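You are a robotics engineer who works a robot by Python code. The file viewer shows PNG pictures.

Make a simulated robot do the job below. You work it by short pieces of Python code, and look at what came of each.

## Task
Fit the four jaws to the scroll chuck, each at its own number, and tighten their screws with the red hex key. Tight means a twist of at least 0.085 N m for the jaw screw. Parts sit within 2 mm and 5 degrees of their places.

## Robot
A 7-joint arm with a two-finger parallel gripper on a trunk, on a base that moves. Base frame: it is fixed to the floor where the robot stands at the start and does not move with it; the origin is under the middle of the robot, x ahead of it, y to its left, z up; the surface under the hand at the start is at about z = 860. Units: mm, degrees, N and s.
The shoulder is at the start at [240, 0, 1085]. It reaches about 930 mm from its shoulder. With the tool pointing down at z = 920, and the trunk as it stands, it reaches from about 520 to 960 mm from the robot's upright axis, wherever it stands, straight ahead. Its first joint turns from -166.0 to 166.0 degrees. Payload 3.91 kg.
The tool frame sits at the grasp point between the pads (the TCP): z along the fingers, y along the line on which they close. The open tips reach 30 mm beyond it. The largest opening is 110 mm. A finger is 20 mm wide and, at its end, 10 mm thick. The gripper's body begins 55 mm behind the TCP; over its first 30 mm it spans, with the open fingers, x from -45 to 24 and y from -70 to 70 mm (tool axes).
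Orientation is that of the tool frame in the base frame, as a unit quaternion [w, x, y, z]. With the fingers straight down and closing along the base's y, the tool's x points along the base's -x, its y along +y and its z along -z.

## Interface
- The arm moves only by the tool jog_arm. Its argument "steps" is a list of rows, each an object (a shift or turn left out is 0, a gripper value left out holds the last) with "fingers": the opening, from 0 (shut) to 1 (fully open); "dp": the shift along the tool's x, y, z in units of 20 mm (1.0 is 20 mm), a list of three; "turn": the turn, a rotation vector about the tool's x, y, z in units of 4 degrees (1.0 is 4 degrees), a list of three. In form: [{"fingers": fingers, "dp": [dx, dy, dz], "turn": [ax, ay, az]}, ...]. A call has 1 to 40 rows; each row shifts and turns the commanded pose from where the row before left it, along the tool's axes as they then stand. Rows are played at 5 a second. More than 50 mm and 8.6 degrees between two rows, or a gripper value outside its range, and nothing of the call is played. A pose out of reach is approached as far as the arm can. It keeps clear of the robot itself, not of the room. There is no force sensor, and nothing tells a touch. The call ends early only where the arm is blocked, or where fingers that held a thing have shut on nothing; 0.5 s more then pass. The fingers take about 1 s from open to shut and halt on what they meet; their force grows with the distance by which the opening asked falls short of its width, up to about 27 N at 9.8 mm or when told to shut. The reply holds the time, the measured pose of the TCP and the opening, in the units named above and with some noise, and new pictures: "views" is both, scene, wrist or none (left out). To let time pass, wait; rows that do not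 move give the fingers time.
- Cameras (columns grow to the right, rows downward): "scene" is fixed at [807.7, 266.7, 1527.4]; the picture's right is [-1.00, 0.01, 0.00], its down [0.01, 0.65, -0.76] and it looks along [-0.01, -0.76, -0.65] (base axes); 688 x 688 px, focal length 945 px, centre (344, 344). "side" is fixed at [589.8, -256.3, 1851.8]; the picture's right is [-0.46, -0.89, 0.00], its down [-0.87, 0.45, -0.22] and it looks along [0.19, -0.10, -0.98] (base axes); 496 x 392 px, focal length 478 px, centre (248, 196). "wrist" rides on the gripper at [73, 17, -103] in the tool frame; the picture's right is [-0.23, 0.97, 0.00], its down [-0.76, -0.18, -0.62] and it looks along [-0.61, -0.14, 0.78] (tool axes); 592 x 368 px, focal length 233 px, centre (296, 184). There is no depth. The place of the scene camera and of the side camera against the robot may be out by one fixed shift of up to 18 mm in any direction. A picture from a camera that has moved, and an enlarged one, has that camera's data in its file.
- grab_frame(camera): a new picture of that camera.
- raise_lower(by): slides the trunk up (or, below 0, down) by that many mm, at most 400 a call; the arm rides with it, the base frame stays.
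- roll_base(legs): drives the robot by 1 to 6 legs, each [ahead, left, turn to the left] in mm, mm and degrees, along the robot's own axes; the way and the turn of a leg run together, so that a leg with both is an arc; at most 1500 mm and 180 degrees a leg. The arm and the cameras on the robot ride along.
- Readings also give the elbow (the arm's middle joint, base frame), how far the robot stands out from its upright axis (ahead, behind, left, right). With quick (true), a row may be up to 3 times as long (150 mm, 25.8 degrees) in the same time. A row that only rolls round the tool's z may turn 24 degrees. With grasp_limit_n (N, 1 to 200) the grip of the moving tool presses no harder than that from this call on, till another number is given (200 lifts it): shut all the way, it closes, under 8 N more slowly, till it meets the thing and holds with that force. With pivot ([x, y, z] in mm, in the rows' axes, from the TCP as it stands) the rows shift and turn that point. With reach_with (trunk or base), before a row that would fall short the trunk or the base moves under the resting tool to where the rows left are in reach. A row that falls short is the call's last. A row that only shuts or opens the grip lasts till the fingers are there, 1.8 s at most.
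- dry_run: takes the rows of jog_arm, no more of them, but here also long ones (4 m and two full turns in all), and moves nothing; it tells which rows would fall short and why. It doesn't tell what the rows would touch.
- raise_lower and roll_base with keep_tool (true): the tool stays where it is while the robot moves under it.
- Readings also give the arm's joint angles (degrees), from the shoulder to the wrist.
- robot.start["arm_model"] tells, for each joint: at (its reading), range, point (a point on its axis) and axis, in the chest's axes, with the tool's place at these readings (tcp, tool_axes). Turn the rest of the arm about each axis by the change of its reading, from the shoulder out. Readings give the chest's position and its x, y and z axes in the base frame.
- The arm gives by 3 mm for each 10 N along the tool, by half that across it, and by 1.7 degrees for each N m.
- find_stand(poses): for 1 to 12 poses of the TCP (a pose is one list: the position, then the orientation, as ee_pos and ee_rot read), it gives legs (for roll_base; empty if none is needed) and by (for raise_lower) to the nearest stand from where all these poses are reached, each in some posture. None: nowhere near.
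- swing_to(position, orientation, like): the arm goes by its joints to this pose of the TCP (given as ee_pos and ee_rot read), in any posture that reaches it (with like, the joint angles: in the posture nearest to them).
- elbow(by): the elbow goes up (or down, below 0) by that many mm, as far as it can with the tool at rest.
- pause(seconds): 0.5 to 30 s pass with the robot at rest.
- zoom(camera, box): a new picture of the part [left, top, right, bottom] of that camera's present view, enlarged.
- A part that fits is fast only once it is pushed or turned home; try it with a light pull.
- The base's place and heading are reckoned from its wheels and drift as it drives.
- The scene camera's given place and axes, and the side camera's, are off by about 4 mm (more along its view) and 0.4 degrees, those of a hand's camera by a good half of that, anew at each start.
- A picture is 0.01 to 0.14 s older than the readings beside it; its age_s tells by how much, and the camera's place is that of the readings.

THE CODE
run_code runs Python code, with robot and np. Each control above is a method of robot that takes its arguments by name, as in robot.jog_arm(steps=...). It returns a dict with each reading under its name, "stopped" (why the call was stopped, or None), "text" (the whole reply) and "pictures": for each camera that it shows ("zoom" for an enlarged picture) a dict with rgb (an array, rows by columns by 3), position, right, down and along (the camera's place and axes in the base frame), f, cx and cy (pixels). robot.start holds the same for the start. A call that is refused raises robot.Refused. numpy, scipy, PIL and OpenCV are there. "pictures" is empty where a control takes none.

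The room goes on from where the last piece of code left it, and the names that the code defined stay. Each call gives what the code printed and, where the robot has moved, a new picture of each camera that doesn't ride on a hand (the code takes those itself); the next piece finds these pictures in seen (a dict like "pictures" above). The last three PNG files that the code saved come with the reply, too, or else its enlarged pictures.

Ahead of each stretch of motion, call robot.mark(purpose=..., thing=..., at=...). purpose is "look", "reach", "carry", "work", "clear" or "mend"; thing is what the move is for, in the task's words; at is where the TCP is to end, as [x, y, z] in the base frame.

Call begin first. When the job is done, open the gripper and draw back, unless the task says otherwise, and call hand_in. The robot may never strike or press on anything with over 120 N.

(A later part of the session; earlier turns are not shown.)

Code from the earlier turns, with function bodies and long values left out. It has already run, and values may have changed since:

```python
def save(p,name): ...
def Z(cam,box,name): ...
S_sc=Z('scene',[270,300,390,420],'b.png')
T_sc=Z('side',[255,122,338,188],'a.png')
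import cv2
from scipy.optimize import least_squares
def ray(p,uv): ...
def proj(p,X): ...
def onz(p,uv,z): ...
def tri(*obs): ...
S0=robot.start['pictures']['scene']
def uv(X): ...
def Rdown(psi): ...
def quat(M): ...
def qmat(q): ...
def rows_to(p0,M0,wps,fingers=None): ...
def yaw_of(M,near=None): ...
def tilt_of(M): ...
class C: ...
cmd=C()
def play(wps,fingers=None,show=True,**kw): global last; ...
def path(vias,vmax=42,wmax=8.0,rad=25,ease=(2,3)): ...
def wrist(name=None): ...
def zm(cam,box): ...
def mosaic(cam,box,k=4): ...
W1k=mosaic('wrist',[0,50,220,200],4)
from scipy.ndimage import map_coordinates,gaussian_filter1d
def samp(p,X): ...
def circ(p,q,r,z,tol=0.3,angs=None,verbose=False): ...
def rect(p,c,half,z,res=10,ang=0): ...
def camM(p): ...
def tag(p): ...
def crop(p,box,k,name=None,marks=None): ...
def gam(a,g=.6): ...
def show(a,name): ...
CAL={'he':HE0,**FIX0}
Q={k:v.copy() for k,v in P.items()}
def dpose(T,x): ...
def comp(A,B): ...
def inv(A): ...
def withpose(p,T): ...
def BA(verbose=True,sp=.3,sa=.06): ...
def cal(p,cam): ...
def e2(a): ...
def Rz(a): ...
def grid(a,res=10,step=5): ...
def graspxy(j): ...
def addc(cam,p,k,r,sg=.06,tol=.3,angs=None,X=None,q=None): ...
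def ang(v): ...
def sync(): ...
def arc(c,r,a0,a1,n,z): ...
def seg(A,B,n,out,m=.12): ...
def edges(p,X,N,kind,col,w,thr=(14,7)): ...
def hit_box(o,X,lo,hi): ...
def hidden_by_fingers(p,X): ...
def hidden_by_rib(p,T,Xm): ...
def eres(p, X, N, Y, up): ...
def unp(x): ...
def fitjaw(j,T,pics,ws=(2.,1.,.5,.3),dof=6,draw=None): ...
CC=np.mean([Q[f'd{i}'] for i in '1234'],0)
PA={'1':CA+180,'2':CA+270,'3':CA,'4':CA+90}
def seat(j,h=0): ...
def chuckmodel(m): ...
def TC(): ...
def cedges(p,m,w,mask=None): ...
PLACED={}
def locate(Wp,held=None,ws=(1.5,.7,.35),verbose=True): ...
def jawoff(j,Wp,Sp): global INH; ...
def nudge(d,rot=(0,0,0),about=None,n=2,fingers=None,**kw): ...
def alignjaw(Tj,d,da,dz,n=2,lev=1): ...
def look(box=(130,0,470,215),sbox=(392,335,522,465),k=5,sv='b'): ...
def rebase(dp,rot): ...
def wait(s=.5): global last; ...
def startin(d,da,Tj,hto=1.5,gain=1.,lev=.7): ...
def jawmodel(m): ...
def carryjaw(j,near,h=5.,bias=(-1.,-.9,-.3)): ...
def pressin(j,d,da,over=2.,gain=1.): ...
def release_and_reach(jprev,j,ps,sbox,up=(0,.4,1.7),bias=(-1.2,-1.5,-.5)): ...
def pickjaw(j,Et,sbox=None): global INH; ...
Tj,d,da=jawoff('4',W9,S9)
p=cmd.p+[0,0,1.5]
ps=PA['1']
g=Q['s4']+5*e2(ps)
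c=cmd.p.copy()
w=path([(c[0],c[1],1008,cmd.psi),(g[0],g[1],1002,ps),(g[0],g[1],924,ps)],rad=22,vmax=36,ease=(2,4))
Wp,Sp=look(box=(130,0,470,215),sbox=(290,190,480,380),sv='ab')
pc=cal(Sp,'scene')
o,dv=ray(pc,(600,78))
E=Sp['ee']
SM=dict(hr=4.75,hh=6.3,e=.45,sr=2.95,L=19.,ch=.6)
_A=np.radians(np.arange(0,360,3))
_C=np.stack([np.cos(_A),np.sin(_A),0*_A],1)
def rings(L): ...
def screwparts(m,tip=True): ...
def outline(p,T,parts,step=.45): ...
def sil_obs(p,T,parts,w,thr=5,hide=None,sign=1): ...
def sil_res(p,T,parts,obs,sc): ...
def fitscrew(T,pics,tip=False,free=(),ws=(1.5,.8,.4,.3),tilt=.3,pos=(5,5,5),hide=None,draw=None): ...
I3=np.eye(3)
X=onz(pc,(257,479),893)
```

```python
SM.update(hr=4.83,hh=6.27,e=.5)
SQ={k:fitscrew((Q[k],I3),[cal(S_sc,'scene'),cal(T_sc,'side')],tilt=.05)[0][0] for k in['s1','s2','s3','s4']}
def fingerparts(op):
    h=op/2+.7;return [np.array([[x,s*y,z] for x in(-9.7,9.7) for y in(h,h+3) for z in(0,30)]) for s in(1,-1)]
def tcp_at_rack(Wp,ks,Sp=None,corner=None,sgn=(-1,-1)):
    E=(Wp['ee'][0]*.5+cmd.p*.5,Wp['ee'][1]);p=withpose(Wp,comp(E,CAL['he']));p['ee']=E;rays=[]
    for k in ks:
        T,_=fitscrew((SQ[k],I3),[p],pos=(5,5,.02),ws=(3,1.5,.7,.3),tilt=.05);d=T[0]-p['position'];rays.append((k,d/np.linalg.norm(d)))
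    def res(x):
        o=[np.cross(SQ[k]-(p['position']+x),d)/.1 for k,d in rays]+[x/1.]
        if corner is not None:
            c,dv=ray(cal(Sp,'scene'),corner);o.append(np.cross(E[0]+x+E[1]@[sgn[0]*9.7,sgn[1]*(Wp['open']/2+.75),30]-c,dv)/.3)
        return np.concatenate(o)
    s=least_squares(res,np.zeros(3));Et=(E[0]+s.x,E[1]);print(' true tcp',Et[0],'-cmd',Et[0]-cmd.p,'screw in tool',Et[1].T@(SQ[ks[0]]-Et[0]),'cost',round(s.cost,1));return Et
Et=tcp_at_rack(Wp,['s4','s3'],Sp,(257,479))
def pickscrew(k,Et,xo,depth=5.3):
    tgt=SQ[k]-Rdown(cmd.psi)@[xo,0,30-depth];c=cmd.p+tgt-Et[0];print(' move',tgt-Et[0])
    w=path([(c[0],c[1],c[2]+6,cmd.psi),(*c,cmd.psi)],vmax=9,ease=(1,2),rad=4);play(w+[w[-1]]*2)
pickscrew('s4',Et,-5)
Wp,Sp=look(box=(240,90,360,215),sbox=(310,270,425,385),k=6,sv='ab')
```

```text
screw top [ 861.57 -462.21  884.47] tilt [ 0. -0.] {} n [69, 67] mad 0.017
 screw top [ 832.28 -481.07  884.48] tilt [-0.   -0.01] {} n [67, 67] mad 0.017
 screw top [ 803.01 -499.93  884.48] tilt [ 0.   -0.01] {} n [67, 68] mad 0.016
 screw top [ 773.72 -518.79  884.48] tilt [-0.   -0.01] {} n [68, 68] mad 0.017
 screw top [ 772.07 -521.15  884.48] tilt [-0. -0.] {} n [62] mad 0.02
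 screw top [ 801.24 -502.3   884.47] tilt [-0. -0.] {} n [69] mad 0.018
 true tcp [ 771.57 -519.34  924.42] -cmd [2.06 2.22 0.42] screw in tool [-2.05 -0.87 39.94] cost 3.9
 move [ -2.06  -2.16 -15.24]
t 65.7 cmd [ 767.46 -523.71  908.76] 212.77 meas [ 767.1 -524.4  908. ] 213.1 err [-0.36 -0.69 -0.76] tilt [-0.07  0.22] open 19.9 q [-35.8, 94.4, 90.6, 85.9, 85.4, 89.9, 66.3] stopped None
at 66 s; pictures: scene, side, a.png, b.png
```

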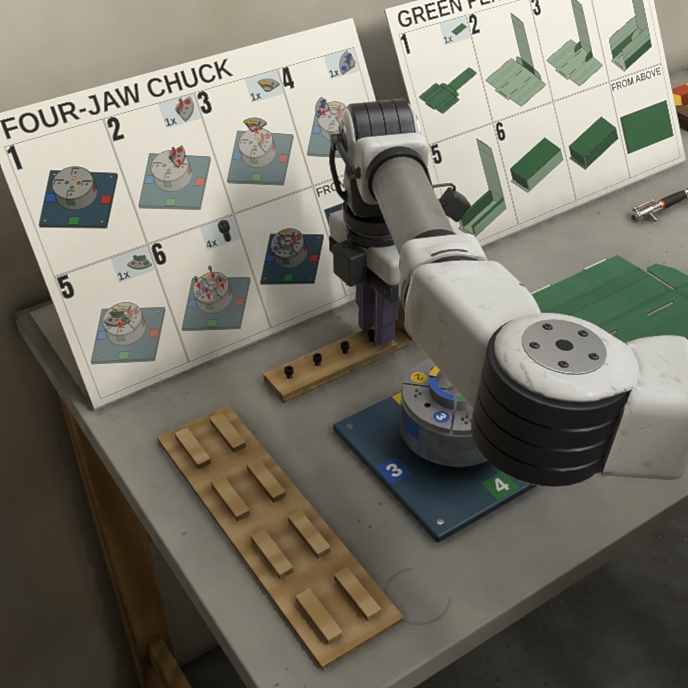

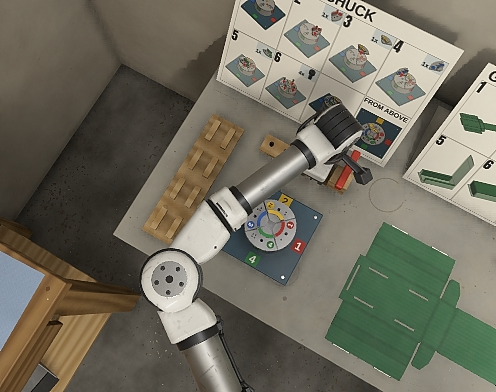

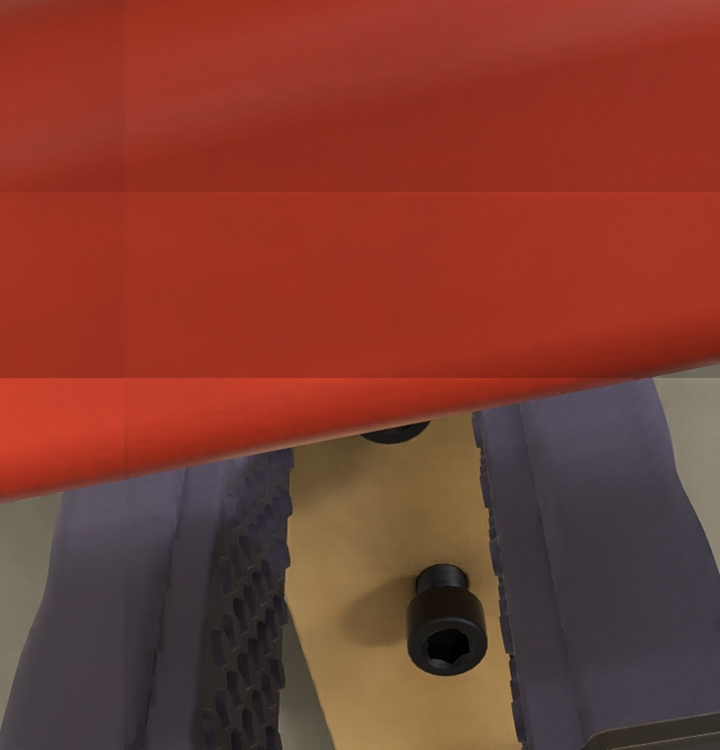

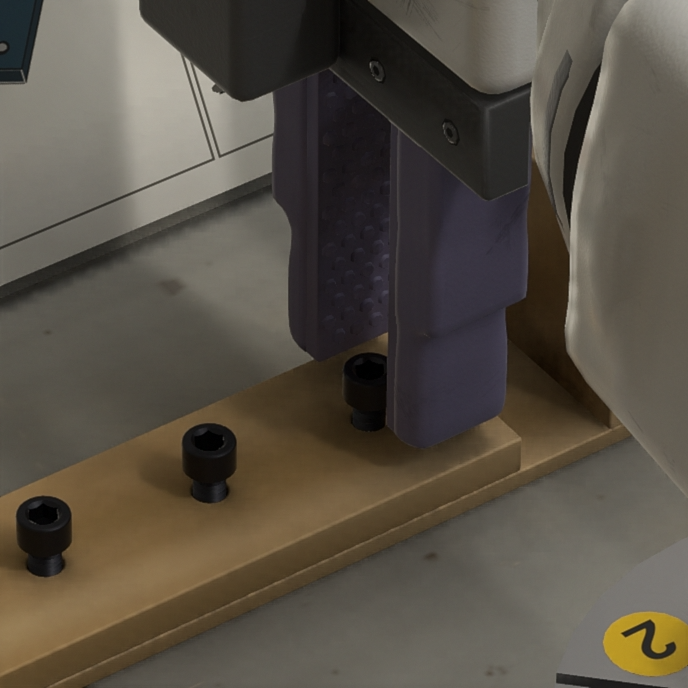

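```python
Et=tcp_at_rack(Wp,['s3'],Sp,(318,362));print(Et[1].T@(SQ['s4']-Et[0]))
```

```text
screw top [ 800.49 -501.25  884.47] tilt [ 0. -0.] {} n [73] mad 0.019
 true tcp [ 768.79 -523.24  909.6 ] -cmd [1.34 0.47 0.84] screw in tool [-41.37   0.75  25.17] cost 2.2
[-6.53  0.95 25.13]
at 66 s; pictures: none, as the robot has not moved
```

```python
p=cmd.p+[.35,1.2,-.4];play([(p,cmd.psi,cmd.M)]*2,fingers=[None,0])
Wp,Sp=look(box=(240,90,360,215),sbox=(310,270,425,385),k=6,sv='b')
Et=tcp_at_rack(Wp,['s3']);print(Et[1].T@(SQ['s4']-Et[0]))
```

```text
t 66.4 cmd [ 767.81 -522.51  908.36] 212.77 meas [ 768.8 -522.9  907.8] 213.1 err [ 0.99 -0.39 -0.56] tilt [-0.07  0.22] open 8.7 q [-36.0, 94.4, 90.7, 86.1, 85.5, 89.8, 66.3] stopped None
 screw top [ 802.07 -500.66  884.48] tilt [ 0. -0.] {} n [18] mad 0.011
 true tcp [ 768.76 -522.22  908.66] -cmd [0.96 0.29 0.3 ] screw in tool [-40.83  -0.12  24.22] cost 0.4
[-5.99  0.08 24.18]
at 66 s; pictures: scene, side, b.png
```

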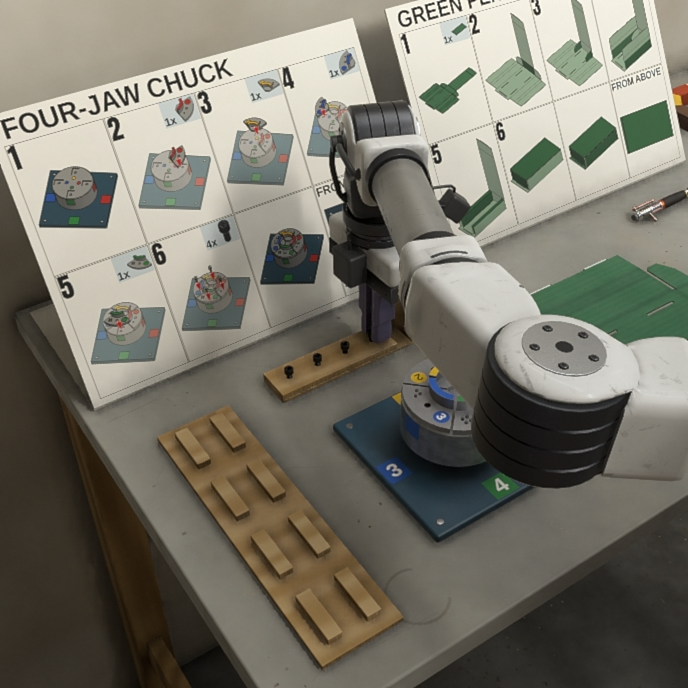

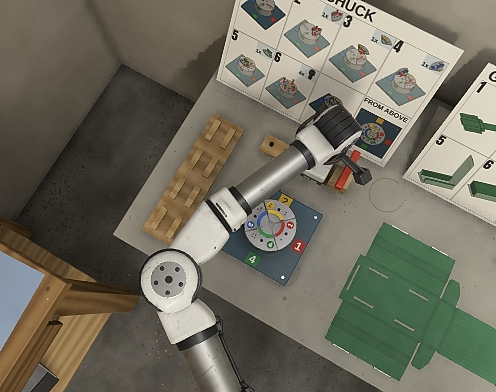

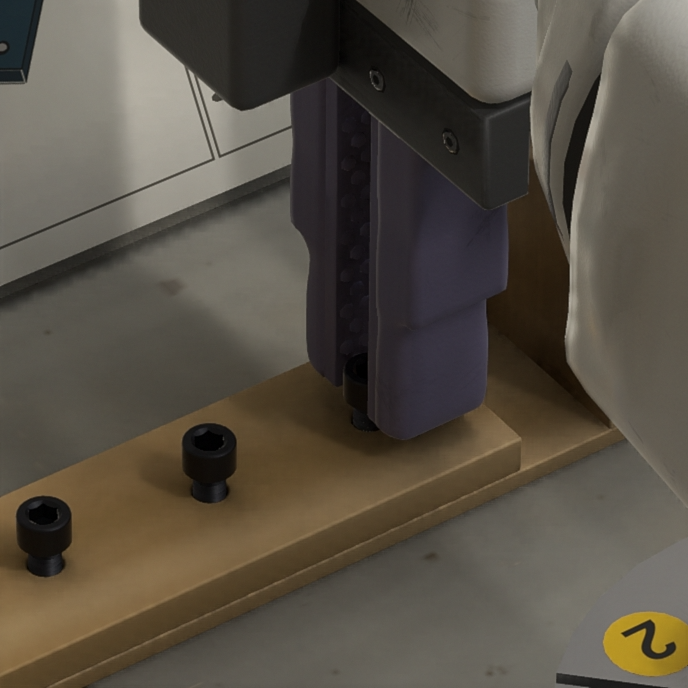

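```python
SIN=(np.array([-6.,0,24.2]),np.diag([1.,-1,-1]))
def hole(j): return PLACED[j][0].copy()
def carryscrew(j,ps,h=3.,bias=(.8,0,0)):
    E0=hole(j)+[0,0,h+SM['L']]-Rdown(ps)@SIN[0]
    robot.mark(purpose='carry',thing='jaw screw',at=[float(E0[0]),float(E0[1]),float(E0[2]-h-9)]);E0=E0-np.array(bias);c=cmd.p.copy()
    w0=[(c+[0,0,z],cmd.psi) for z in(2,7)]
    w=path([(c[0],c[1],1012,cmd.psi),(E0[0],E0[1],1012,ps),(*E0,ps)],rad=22,vmax=36,ease=(1,5));w=w0+w;print(len(w))
    play(w+[w[-1]]*3)
carryscrew('1',PA['1'],h=4.5)
Wp,Sp=look(sbox=(420,310,535,425),sv='ab')
```

```text
14
t 69.9 cmd [ 666.01 -392.1   984.05] 212.77 meas [ 665.1 -392.7  983.8] 213.1 err [-0.91 -0.6  -0.25] tilt [-0.07  0.22] open 8.7 q [-59.1, 99.2, 79.1, 118.9, 76.5, 95.1, 55.1] stopped None
at 70 s; pictures: scene, side, a.png, b.png
```

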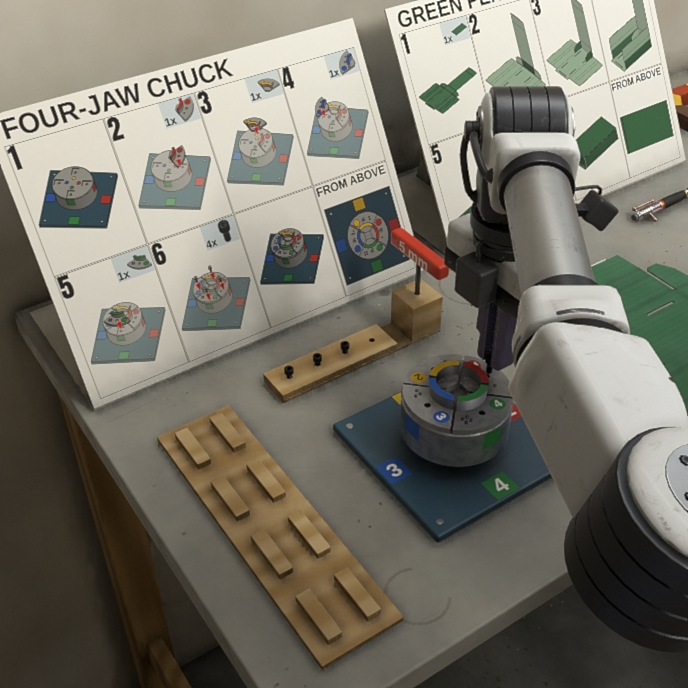

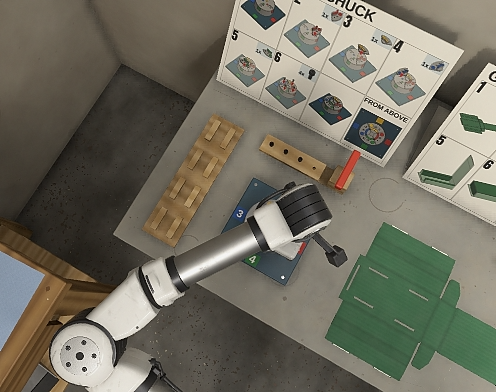

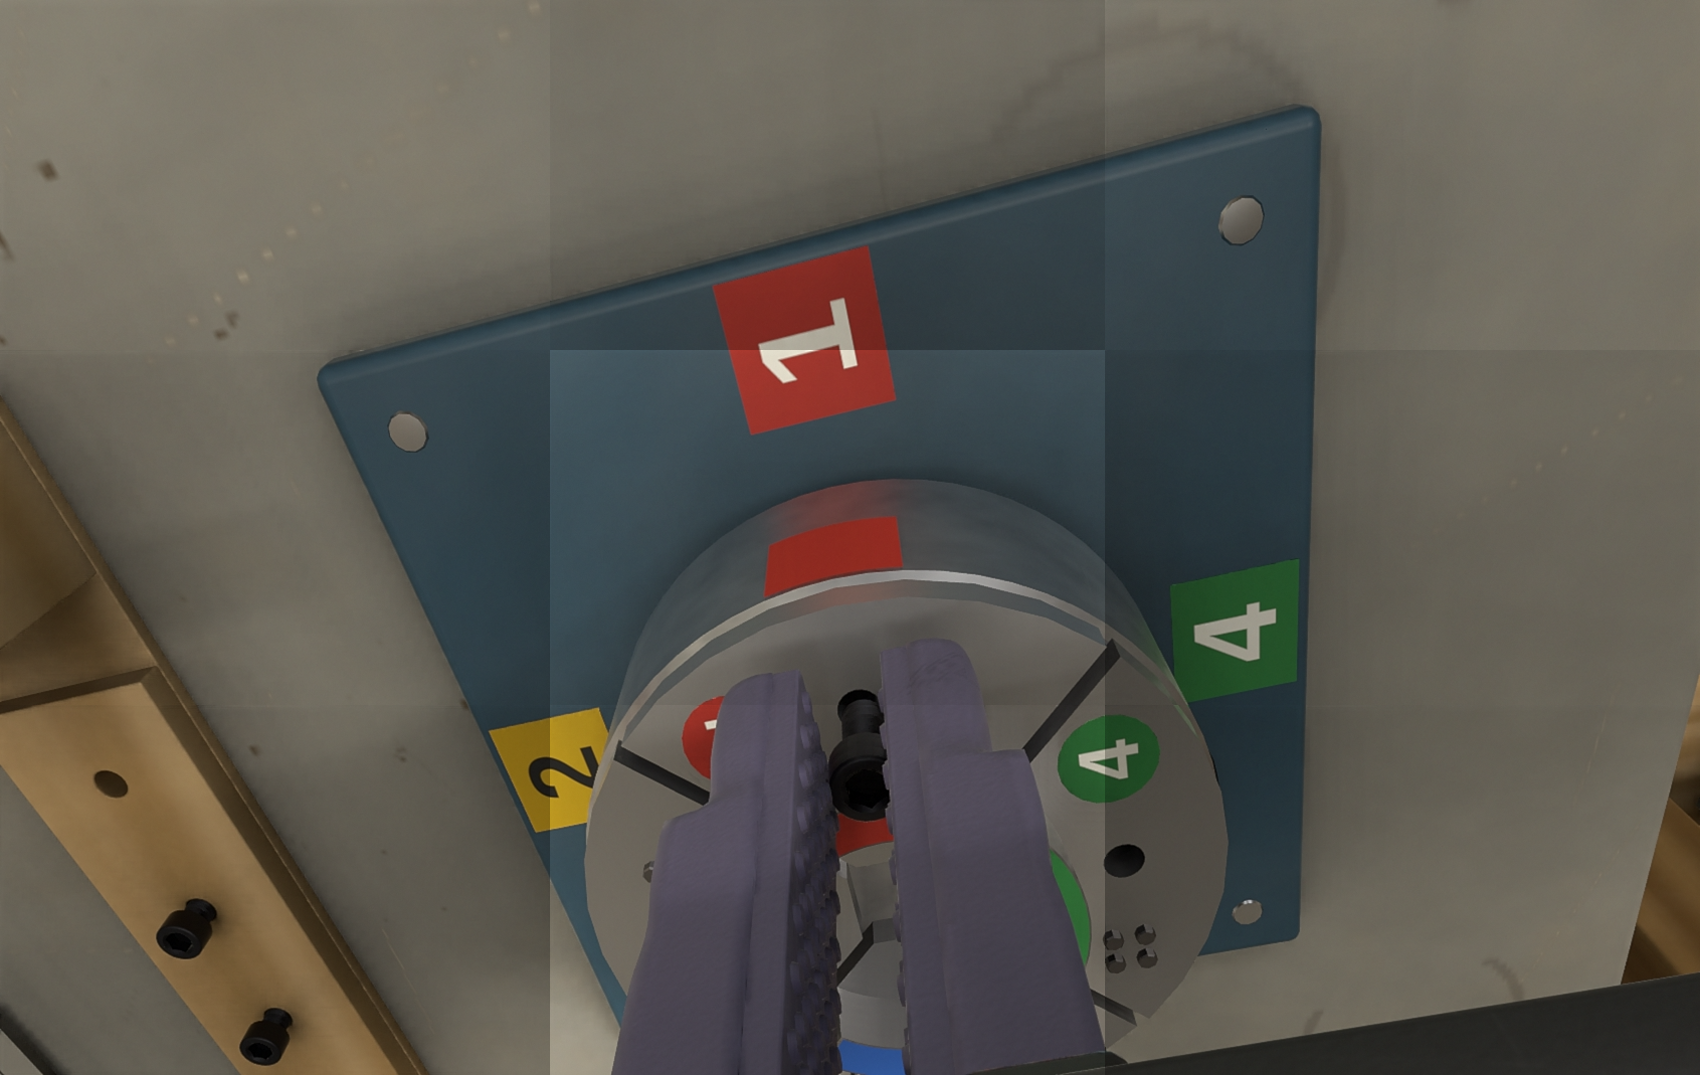

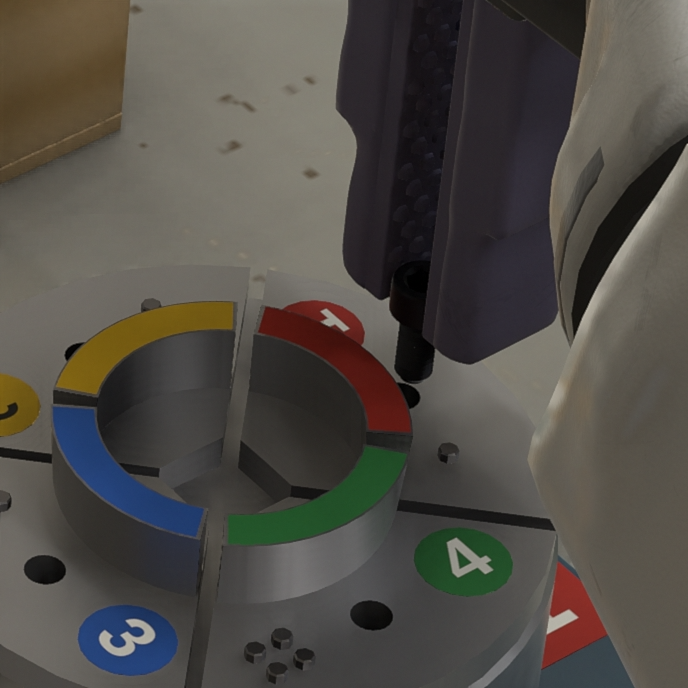

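```python
pc=cal(zm('scene',(392,335,522,465)),'scene')
PLACED['4']=fitjaw('4',PLACED['4'],[pc],dof=3,ws=(.6,.3));print(PLACED['4'][0]-seat('4')[0])
def ribhide(p,X):
    h=np.zeros(len(X),bool);o=p['position']
    for z in np.linspace(936.4,949.8,14):
        t=(z-X[:,2])/(o[2]-X[:,2]);Y=X+(o-X)*t[:,None];r=np.linalg.norm(Y[:,:2]-CC[:2],axis=1);h|=(t>0)&(r>19.8)&(r<28.2)
    return h|(X[:,2]<936.6)
def screwoff(j,Wp,Sp,free=(),tilt=2.,draw='c.png',usescene=True,update=True):
    global SIN
    p=locate(Wp);E=p['ee'];s=cal(Sp,'scene');s['ee']=E
    pz=withpose(tag(zm('wrist',[255,115,345,171])),comp(E,CAL['he']));pz['ee']=E
    def hide(p,X):
        t=(hole(j)[2]-p['position'][2])/(X[:,2]-p['position'][2]);Y=p['position']+(X-p['position'])*t[:,None]
        return ribhide(p,X)|(np.linalg.norm(Y[:,:2]-hole(j)[:2],axis=1)<3.45)
    T,m=fitscrew(comp(E,SIN),[pz,s] if usescene else [pz],tip=True,free=free,tilt=tilt,hide=hide,draw=draw,ws=(1.2,.7,.4,.3),pos=(2,2,.3))
    new=comp(inv(E),T);print(' in hand',new[0],'axis',np.degrees(new[1][:2,2]),'was',SIN[0],np.degrees(SIN[1][:2,2]))
    if update: SIN=new
    d=T[0]-T[1][:,2]*m['L']-hole(j);print(' TIP offset from jaw hole',d,'tilt',tilt_of(T[1]),'| true-cmd',E[0]-cmd.p);return T,d,m
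Tsw,d,m=screwoff('1',Wp,Sp,free=('L','sr','ch'))
```

```text
jaw 4 at [ 682.57 -340.52  936.37] yaw 122.72 tilt [0.04 0.  ] n [201] mad 0.014
[-0.12  0.23 -0.01]
 locate: n 173 mad 0.014 true-read [ 0.66  0.53  0.53 -0.06  0.19 -0.12]
 screw top [ 670.26 -389.07  960.39] tilt [0.1 0.3] {'L': 22.56, 'sr': 2.94, 'ch': 3.94} n [15, 31] mad 0.011
 in hand [-5.51  0.04 23.93] axis [-0.12  0.47] was [-6.   0.  24.2] [0. 0.]
 TIP offset from jaw hole [-1.64 -0.34  1.49] tilt [0.1 0.3] | true-cmd [-0.24 -0.07  0.28]
at 70 s; pictures: c.png
```

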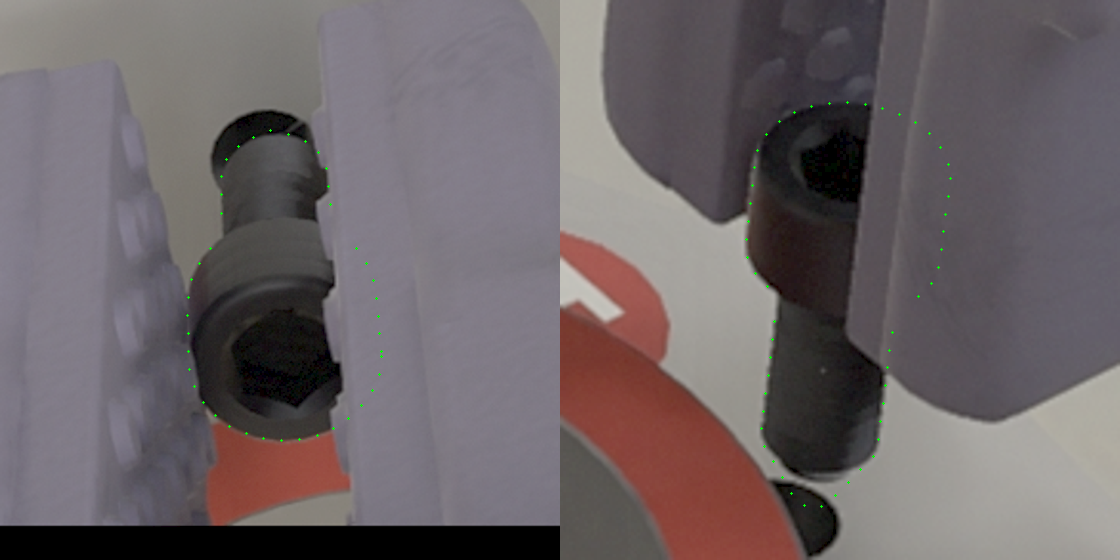

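```python
SM.update(L=19.4,ch=.8,sr=2.94)
Tsw,d,m=screwoff('1',Wp,Sp,draw=None)
def step(d,n=2,hold=2,fingers=None):
    p=cmd.p.copy();return play([(p+np.array(d,float)*t,cmd.psi,cmd.M) for t in list(np.arange(1,n+1)/n)+[1]*hold],fingers)
step([-d[0],-d[1],1.2-d[2]])
Wp,Sp=look(sbox=(420,310,535,425),sv='');Tsw,d,m=screwoff('1',Wp,Sp)
```

```text
locate: n 173 mad 0.014 true-read [ 0.66  0.53  0.53 -0.06  0.19 -0.12]
 screw top [ 670.24 -389.05  960.42] tilt [0.06 0.59] {} n [15, 42] mad 0.014
 in hand [-5.5   0.06 23.9 ] axis [-0.24  0.73] was [-5.51  0.04 23.93] [-0.12  0.47]
 TIP offset from jaw hole [-1.64 -0.4   4.67] tilt [0.06 0.59] | true-cmd [-0.24 -0.07  0.28]
t 70.8 cmd [ 667.65 -391.7   980.57] 212.77 meas [ 668.  -392.6  981.1] 213.1 err [ 0.35 -0.9   0.53] tilt [-0.07  0.22] open 8.7 q [-59.3, 98.9, 79.4, 118.8, 76.9, 95.0, 55.5] stopped None
 locate: n 174 mad 0.013 true-read [ 0.34  1.44  0.1  -0.07  0.22 -0.12]
 screw top [ 672.81 -388.1   957.27] tilt [0.17 0.22] {} n [17, 13] mad 0.01
 in hand [-5.49  0.02 23.92] axis [-0.11  0.37] was [-5.5   0.06 23.9 ] [-0.24  0.73]
 TIP offset from jaw hole [0.9  0.68 1.52] tilt [0.17 0.22] | true-cmd [0.69 0.54 0.63]
at 71 s; pictures: scene, side, n.png, c.png
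```

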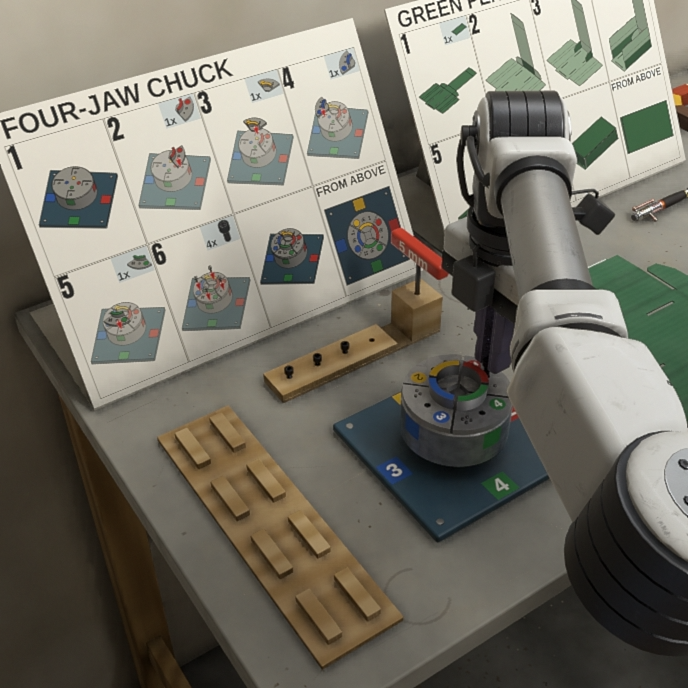

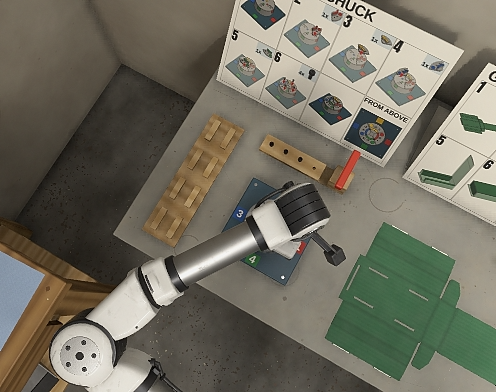

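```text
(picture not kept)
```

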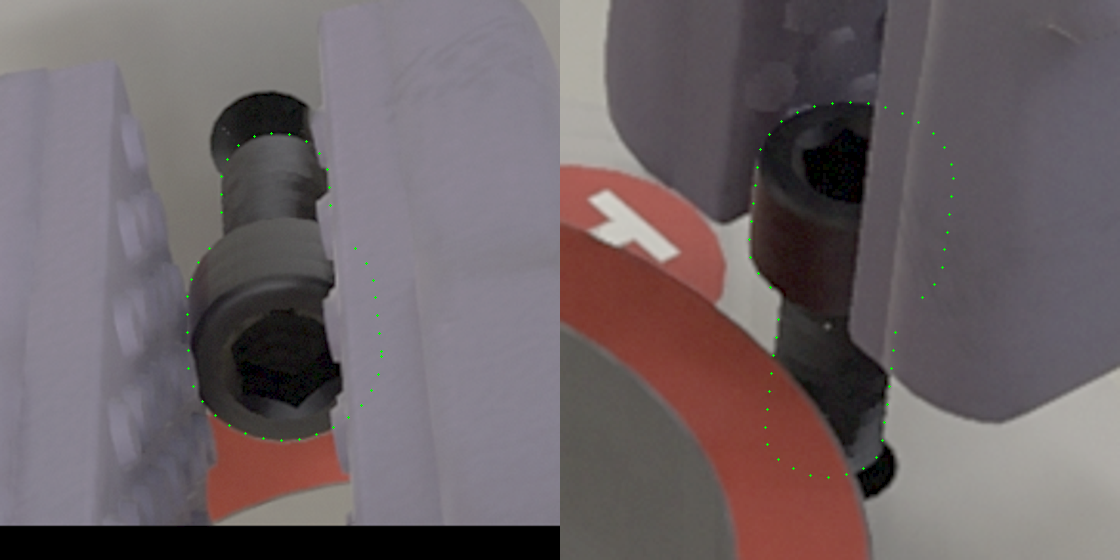

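```python
def steps(ds,hold=2,fingers=None):
    p=cmd.p.copy();ds=list(ds)+[ds[-1]]*hold;return play([(p+np.array(d,float),cmd.psi,cmd.M) for d in ds],fingers)
steps([(-.5,-.45,-.6),(-.5,-.45,-2.2)])
Wp,Sp=look(sbox=(420,310,535,425),sv='');Tsw,d,m=screwoff('1',Wp,Sp)
```

```text
t 71.7 cmd [ 667.15 -392.15  978.37] 212.77 meas [ 666.9 -391.3  978.5] 213.1 err [-0.25  0.85  0.13] tilt [-0.07  0.22] open 8.7 q [-59.2, 98.8, 79.7, 118.9, 77.2, 94.8, 55.4] stopped None
 locate: n 172 mad 0.013 true-read [ 0.94 -0.3   0.27 -0.06  0.21 -0.12]
 screw top [ 672.35 -388.52  954.8 ] tilt [0.11 0.14] {} n [14, 8] mad 0.006
 in hand [-5.51  0.01 23.96] axis [-0.03  0.34] was [-5.49  0.02 23.92] [-0.11  0.37]
 TIP offset from jaw hole [ 0.46  0.28 -0.95] tilt [0.11 0.14] | true-cmd [0.7  0.55 0.4 ]
at 72 s; pictures: scene, side, n.png, c.png
```

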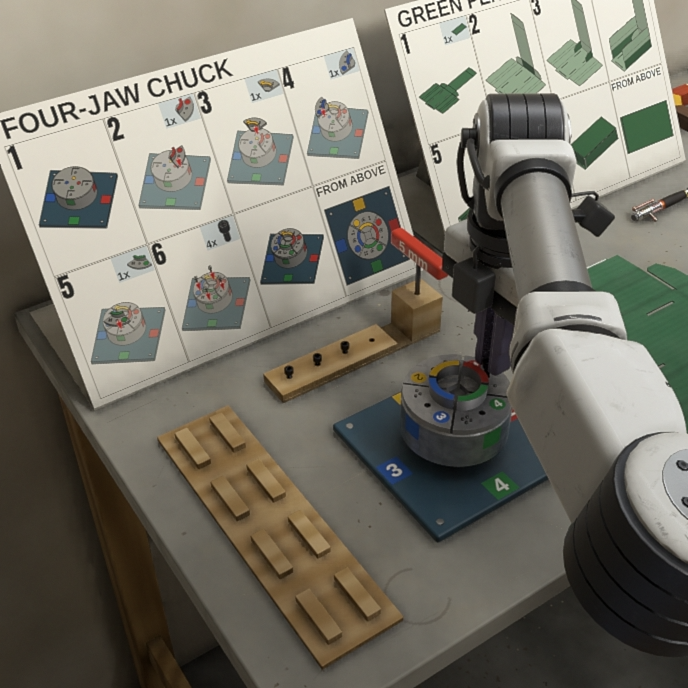

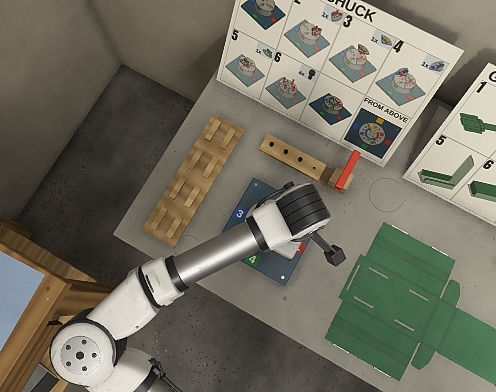

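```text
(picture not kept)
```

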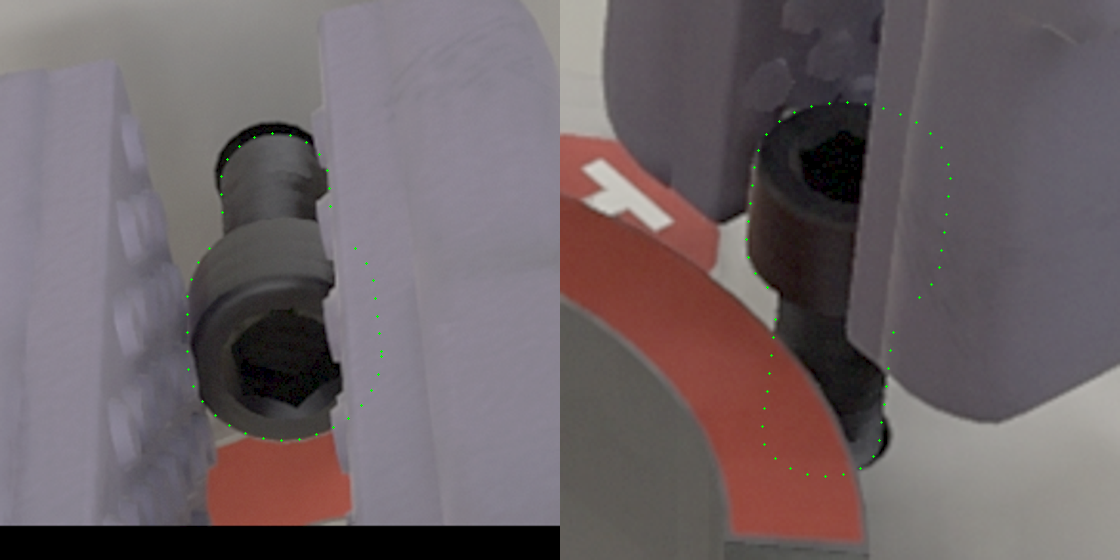

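```python
steps([(-.12,-.25,-1),(-.12,-.25,-3.5),(-.1,-.25,-6.5),(-.1,-.25,-8.6)])
Wp,Sp=look(sbox=(420,310,535,425),sv='');Tsw,d,m=screwoff('1',Wp,Sp)
```

```text
t 73.0 cmd [ 667.05 -392.4   969.77] 212.77 meas [ 666.9 -392.1  969. ] 213.1 err [-0.15  0.3  -0.77] tilt [-0.07  0.22] open 8.7 q [-59.2, 98.2, 80.7, 119.2, 78.1, 94.2, 55.2] stopped None
 locate: n 167 mad 0.014 true-read [ 0.88  0.08  1.15 -0.04  0.21 -0.12]
 screw top [ 672.18 -388.97  946.13] tilt [ 0.11 -0.2 ] {} n [9, 0] mad 0.003
 in hand [-5.41  0.04 24.01] axis [0.16 0.07] was [-5.51  0.01 23.96] [-0.03  0.34]
 TIP offset from jaw hole [ 0.29 -0.05 -9.62] tilt [ 0.11 -0.2 ] | true-cmd [0.73 0.38 0.38]
at 73 s; pictures: scene, side, n.png, c.png
```

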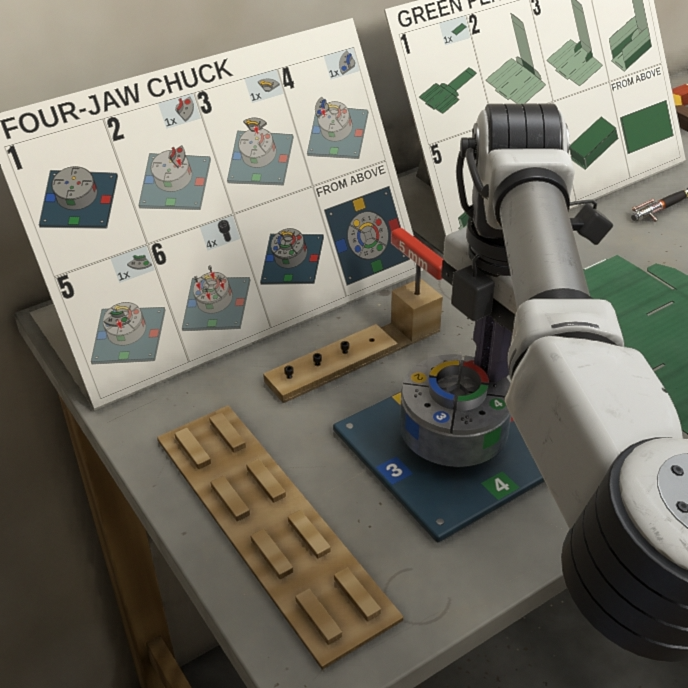

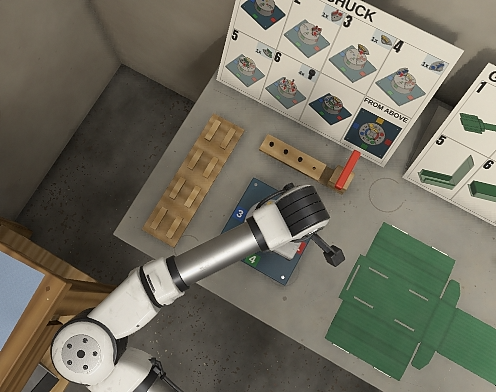

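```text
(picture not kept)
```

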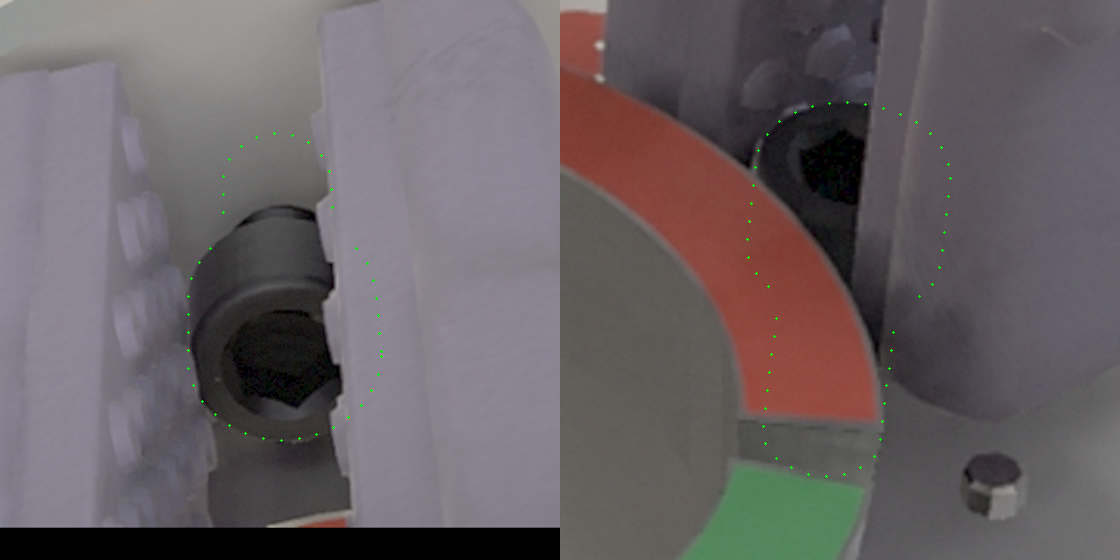

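```python
robot.mark(purpose='work',thing='jaw screw',at=[667.8,-392,968.5])
steps([(0,0,-1),(0,0,-2)])
SIN=(np.array([-5.5,0.02,23.94]),np.diag([1.,-1,-1]))
Wp,Sp=look(sbox=(420,310,535,425),sv='');Tsw,d,m=screwoff('1',Wp,Sp,tilt=.5,update=False)
```

```text
t 73.9 cmd [ 667.05 -392.4   967.77] 212.77 meas [ 666.8 -392.1  968.9] 213.13 err [-0.25  0.3   1.13] tilt [0.08 0.14] open 8.7 q [-59.2, 98.3, 80.7, 119.4, 78.4, 94.1, 55.0] stopped None
 locate: n 167 mad 0.013 true-read [ 0.83  0.1   1.2   0.    0.09 -0.12]
 screw top [ 672.18 -388.96  946.12] tilt [ 0.02 -0.17] {} n [10, 0] mad 0.001
 in hand [-5.44  0.01 23.99] axis [ 0.01 -0.02] was [-5.5   0.02 23.94] [0. 0.]
 TIP offset from jaw hole [ 0.32 -0.06 -9.63] tilt [ 0.02 -0.17] | true-cmd [0.58 0.4  2.33]
at 74 s; pictures: scene, side, n.png, c.png
```

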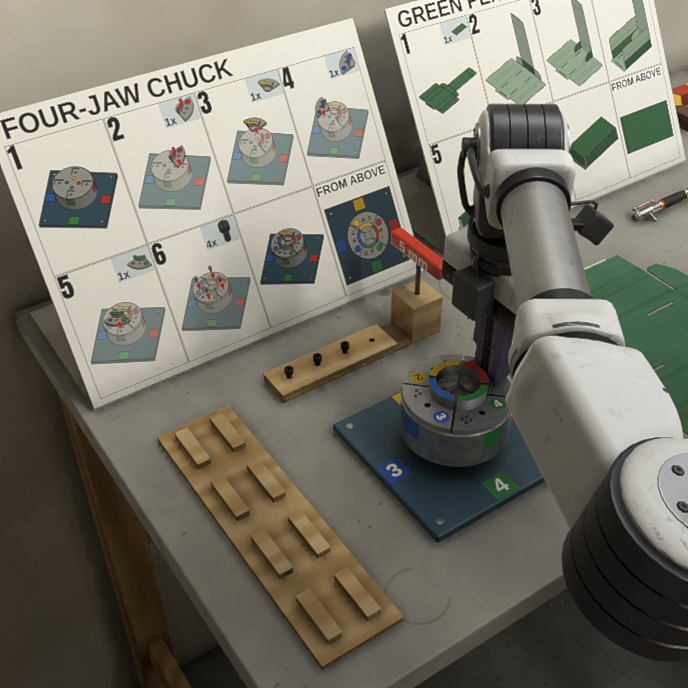

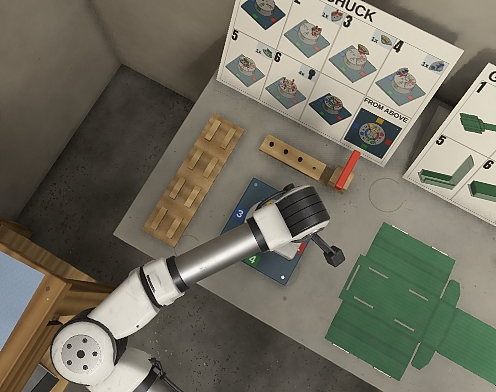

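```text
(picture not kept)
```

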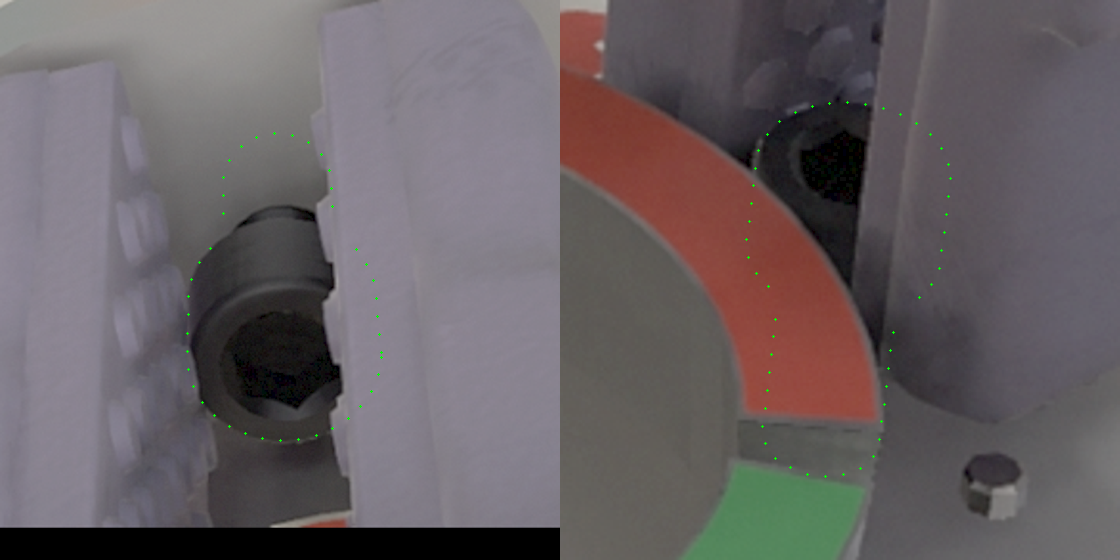

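```python
def release_to_screw(k,ps,xo,bias=(1.,.5,.4),up=1.7):
    robot.mark(purpose='clear',thing='jaw screw',at=[float(cmd.p[0]),float(cmd.p[1]),995])
    p=cmd.p+[0,0,up];play([(p,cmd.psi,cmd.M)]*2,fingers=[None,19/110])
    g=SQ[k]-xo*e2(ps)
    robot.mark(purpose='reach',thing='jaw screw',at=[float(g[0]),float(g[1]),909]);g=g-np.array(bias);c=cmd.p.copy()
    w=path([(c[0],c[1],1006,cmd.psi),(g[0],g[1],1000,ps),(g[0],g[1],918,ps)],rad=22,vmax=36,ease=(2,5));print(len(w))
    play(w+[w[-1]]*3)
    u=proj(cal(S0,'scene'),SQ[k]).round().astype(int);sb=(u[0]-57,u[1]-70,u[0]+58,u[1]+45)
    return (*look(box=(240,70,360,215),sbox=sb,k=6,sv='ab'),sb)
Wp,Sp,sb=release_to_screw('s3',PA['1'],5)
```

```text
t 74.8 cmd [ 667.05 -392.4   969.47] 212.77 meas [ 667.  -393.2  967.4] 213.13 err [-0.05 -0.8  -2.07] tilt [0.08 0.14] open 19.5 q [-59.0, 98.3, 80.9, 119.4, 78.5, 94.0, 55.0] stopped None
12
t 77.9 cmd [ 806.21 -497.72  918.  ] 212.77 meas [ 806.8 -498.3  916. ] 213.13 err [ 0.59 -0.58 -2.  ] tilt [0.08 0.14] open 19.5 q [-38.1, 94.5, 89.9, 81.9, 85.7, 90.9, 72.5] stopped None
at 78 s; pictures: scene, side, a.png, b.png
```

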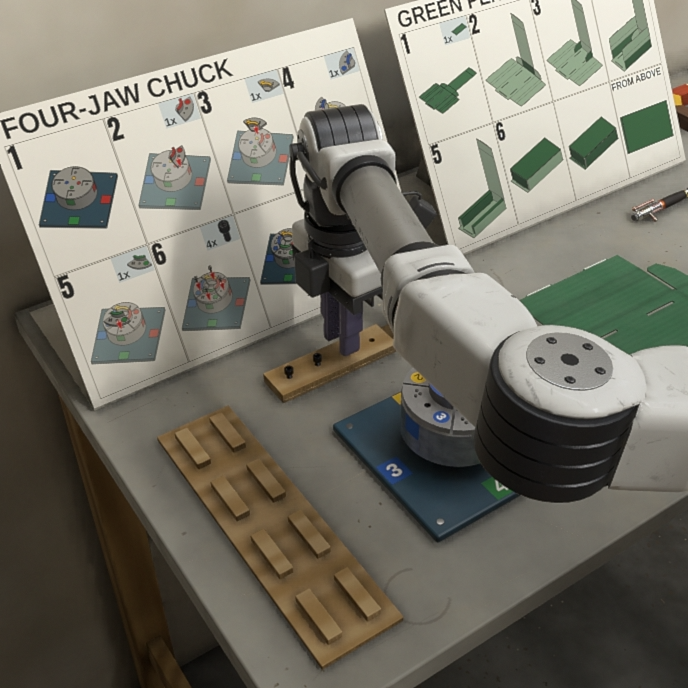

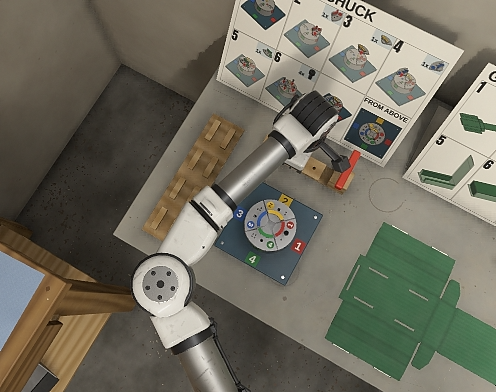

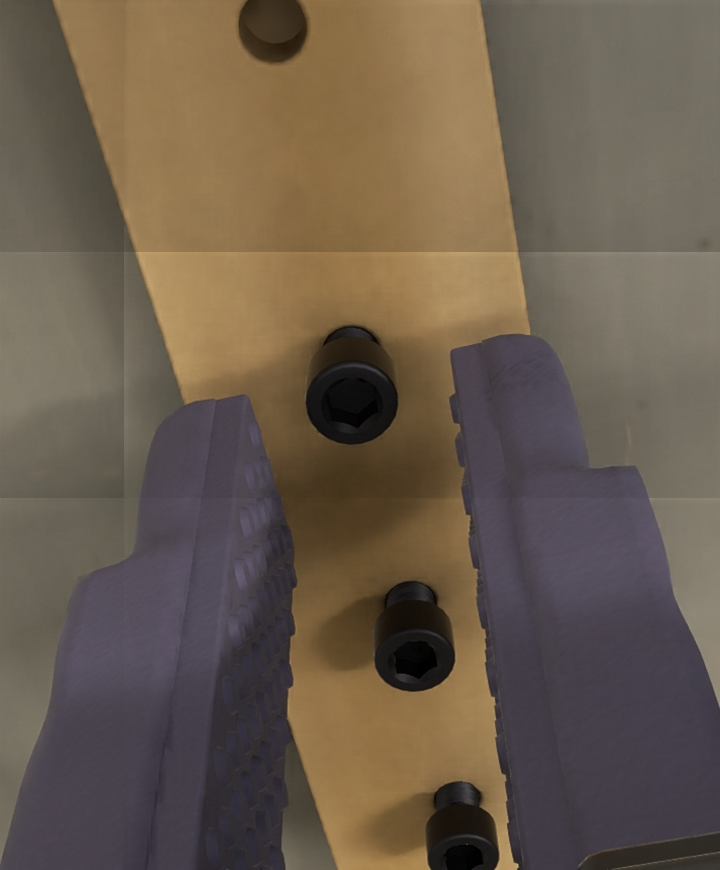

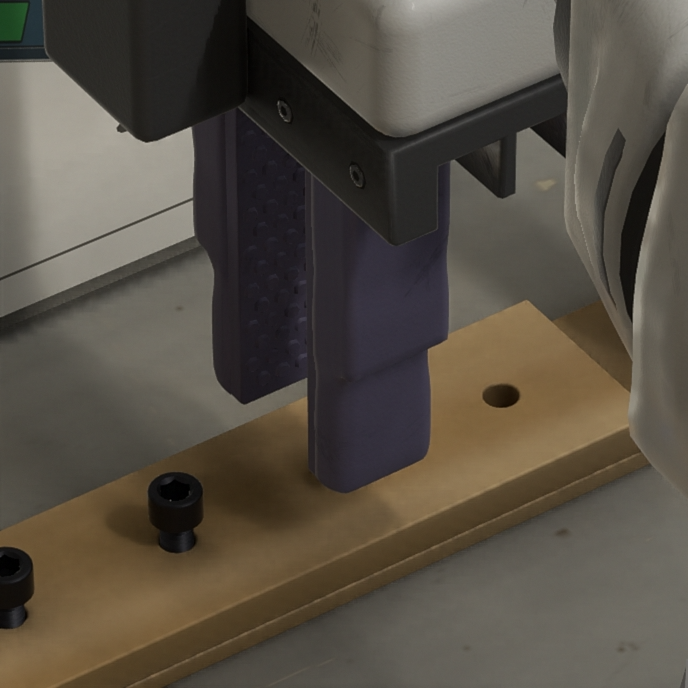

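```python
Et=tcp_at_rack(Wp,['s3','s2'],Sp,(244,406))
```

```text
screw top [ 802.97 -501.01  884.48] tilt [ 0.01 -0.  ] {} n [64] mad 0.019
 screw top [ 832.26 -482.05  884.49] tilt [ 0.   -0.01] {} n [72] mad 0.018
 true tcp [ 806.53 -496.97  916.98] -cmd [ 0.32  0.75 -1.02] screw in tool [ 4.64 -0.59 32.49] cost 1.6
at 78 s; pictures: none, as the robot has not moved
```

```python
def pickscrew(k,off,xo,others,depth=5.5):
    global SIN
    tgt=SQ[k]-Rdown(cmd.psi)@[xo,0,30-depth];dd=tgt-np.array(off)-cmd.p;print(' move',dd)
    steps([dd*[.8,.8,.35],dd*[1,1,.8],dd])
    Wp,Sp=look(box=(240,70,360,215),sbox=sb,k=6,sv='');Et=tcp_at_rack(Wp,[k]+others);t=Et[1].T@(SQ[k]-Et[0])
    dy=t[1] if abs(t[1])>.35 else 0;dz=(30-depth-t[2]) if abs(30-depth-t[2])>.9 else 0
    if dy or dz:
        p=cmd.p+cmd.M@[0,dy,0]+[0,0,dz];play([(p,cmd.psi,cmd.M)]*2,fingers=[None,0])
    else: play([(cmd.p,cmd.psi,cmd.M)],fingers=[0])
    SIN=(np.array([t[0],0,t[2]+dz]),np.diag([1.,-1,-1]));print(' in hand',SIN[0])
    return look(box=(240,70,360,215),sbox=sb,k=6,sv='ab')
Wp,Sp=pickscrew('s3',(.7,.55,-.4),5.3,['s2'])
```

```text
move [ 0.55  0.11 -8.62]
t 79.0 cmd [ 806.77 -497.61  909.38] 212.77 meas [ 807.7 -498.5  907.5] 213.13 err [ 0.93 -0.89 -1.88] tilt [0.08 0.14] open 19.5 q [-38.1, 93.9, 90.4, 82.0, 86.2, 90.3, 72.4] stopped None
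 screw top [ 803.36 -501.07  884.48] tilt [ 0. -0.] {} n [65] mad 0.016
 screw top [ 832.53 -482.18  884.48] tilt [ 0. -0.] {} n [70] mad 0.01
 true tcp [ 806.83 -496.98  908.61] -cmd [ 0.06  0.63 -0.77] screw in tool [ 4.87 -0.41 24.11] cost 0.8
t 79.9 cmd [ 806.99 -497.95  909.38] 212.77 meas [ 807.6 -498.4  907.5] 213.13 err [ 0.61 -0.45 -1.88] tilt [0.08 0.14] open 8.6 q [-38.1, 93.9, 90.4, 82.0, 86.2, 90.3, 72.4] stopped None
 in hand [ 4.87  0.   24.11]
at 80 s; pictures: scene, side, n.png, a.png, b.png
```

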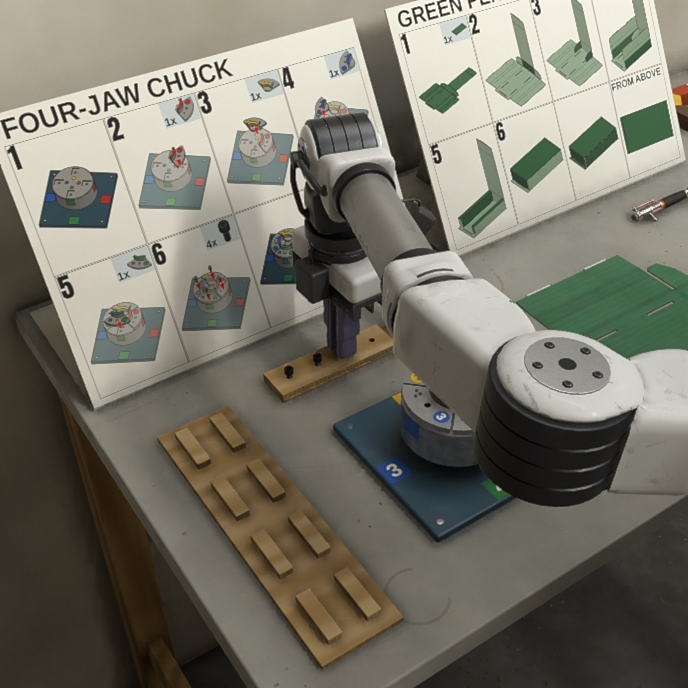

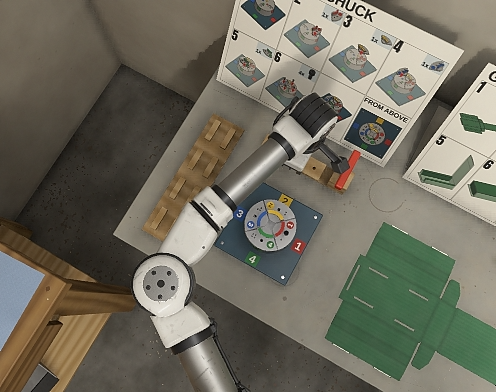

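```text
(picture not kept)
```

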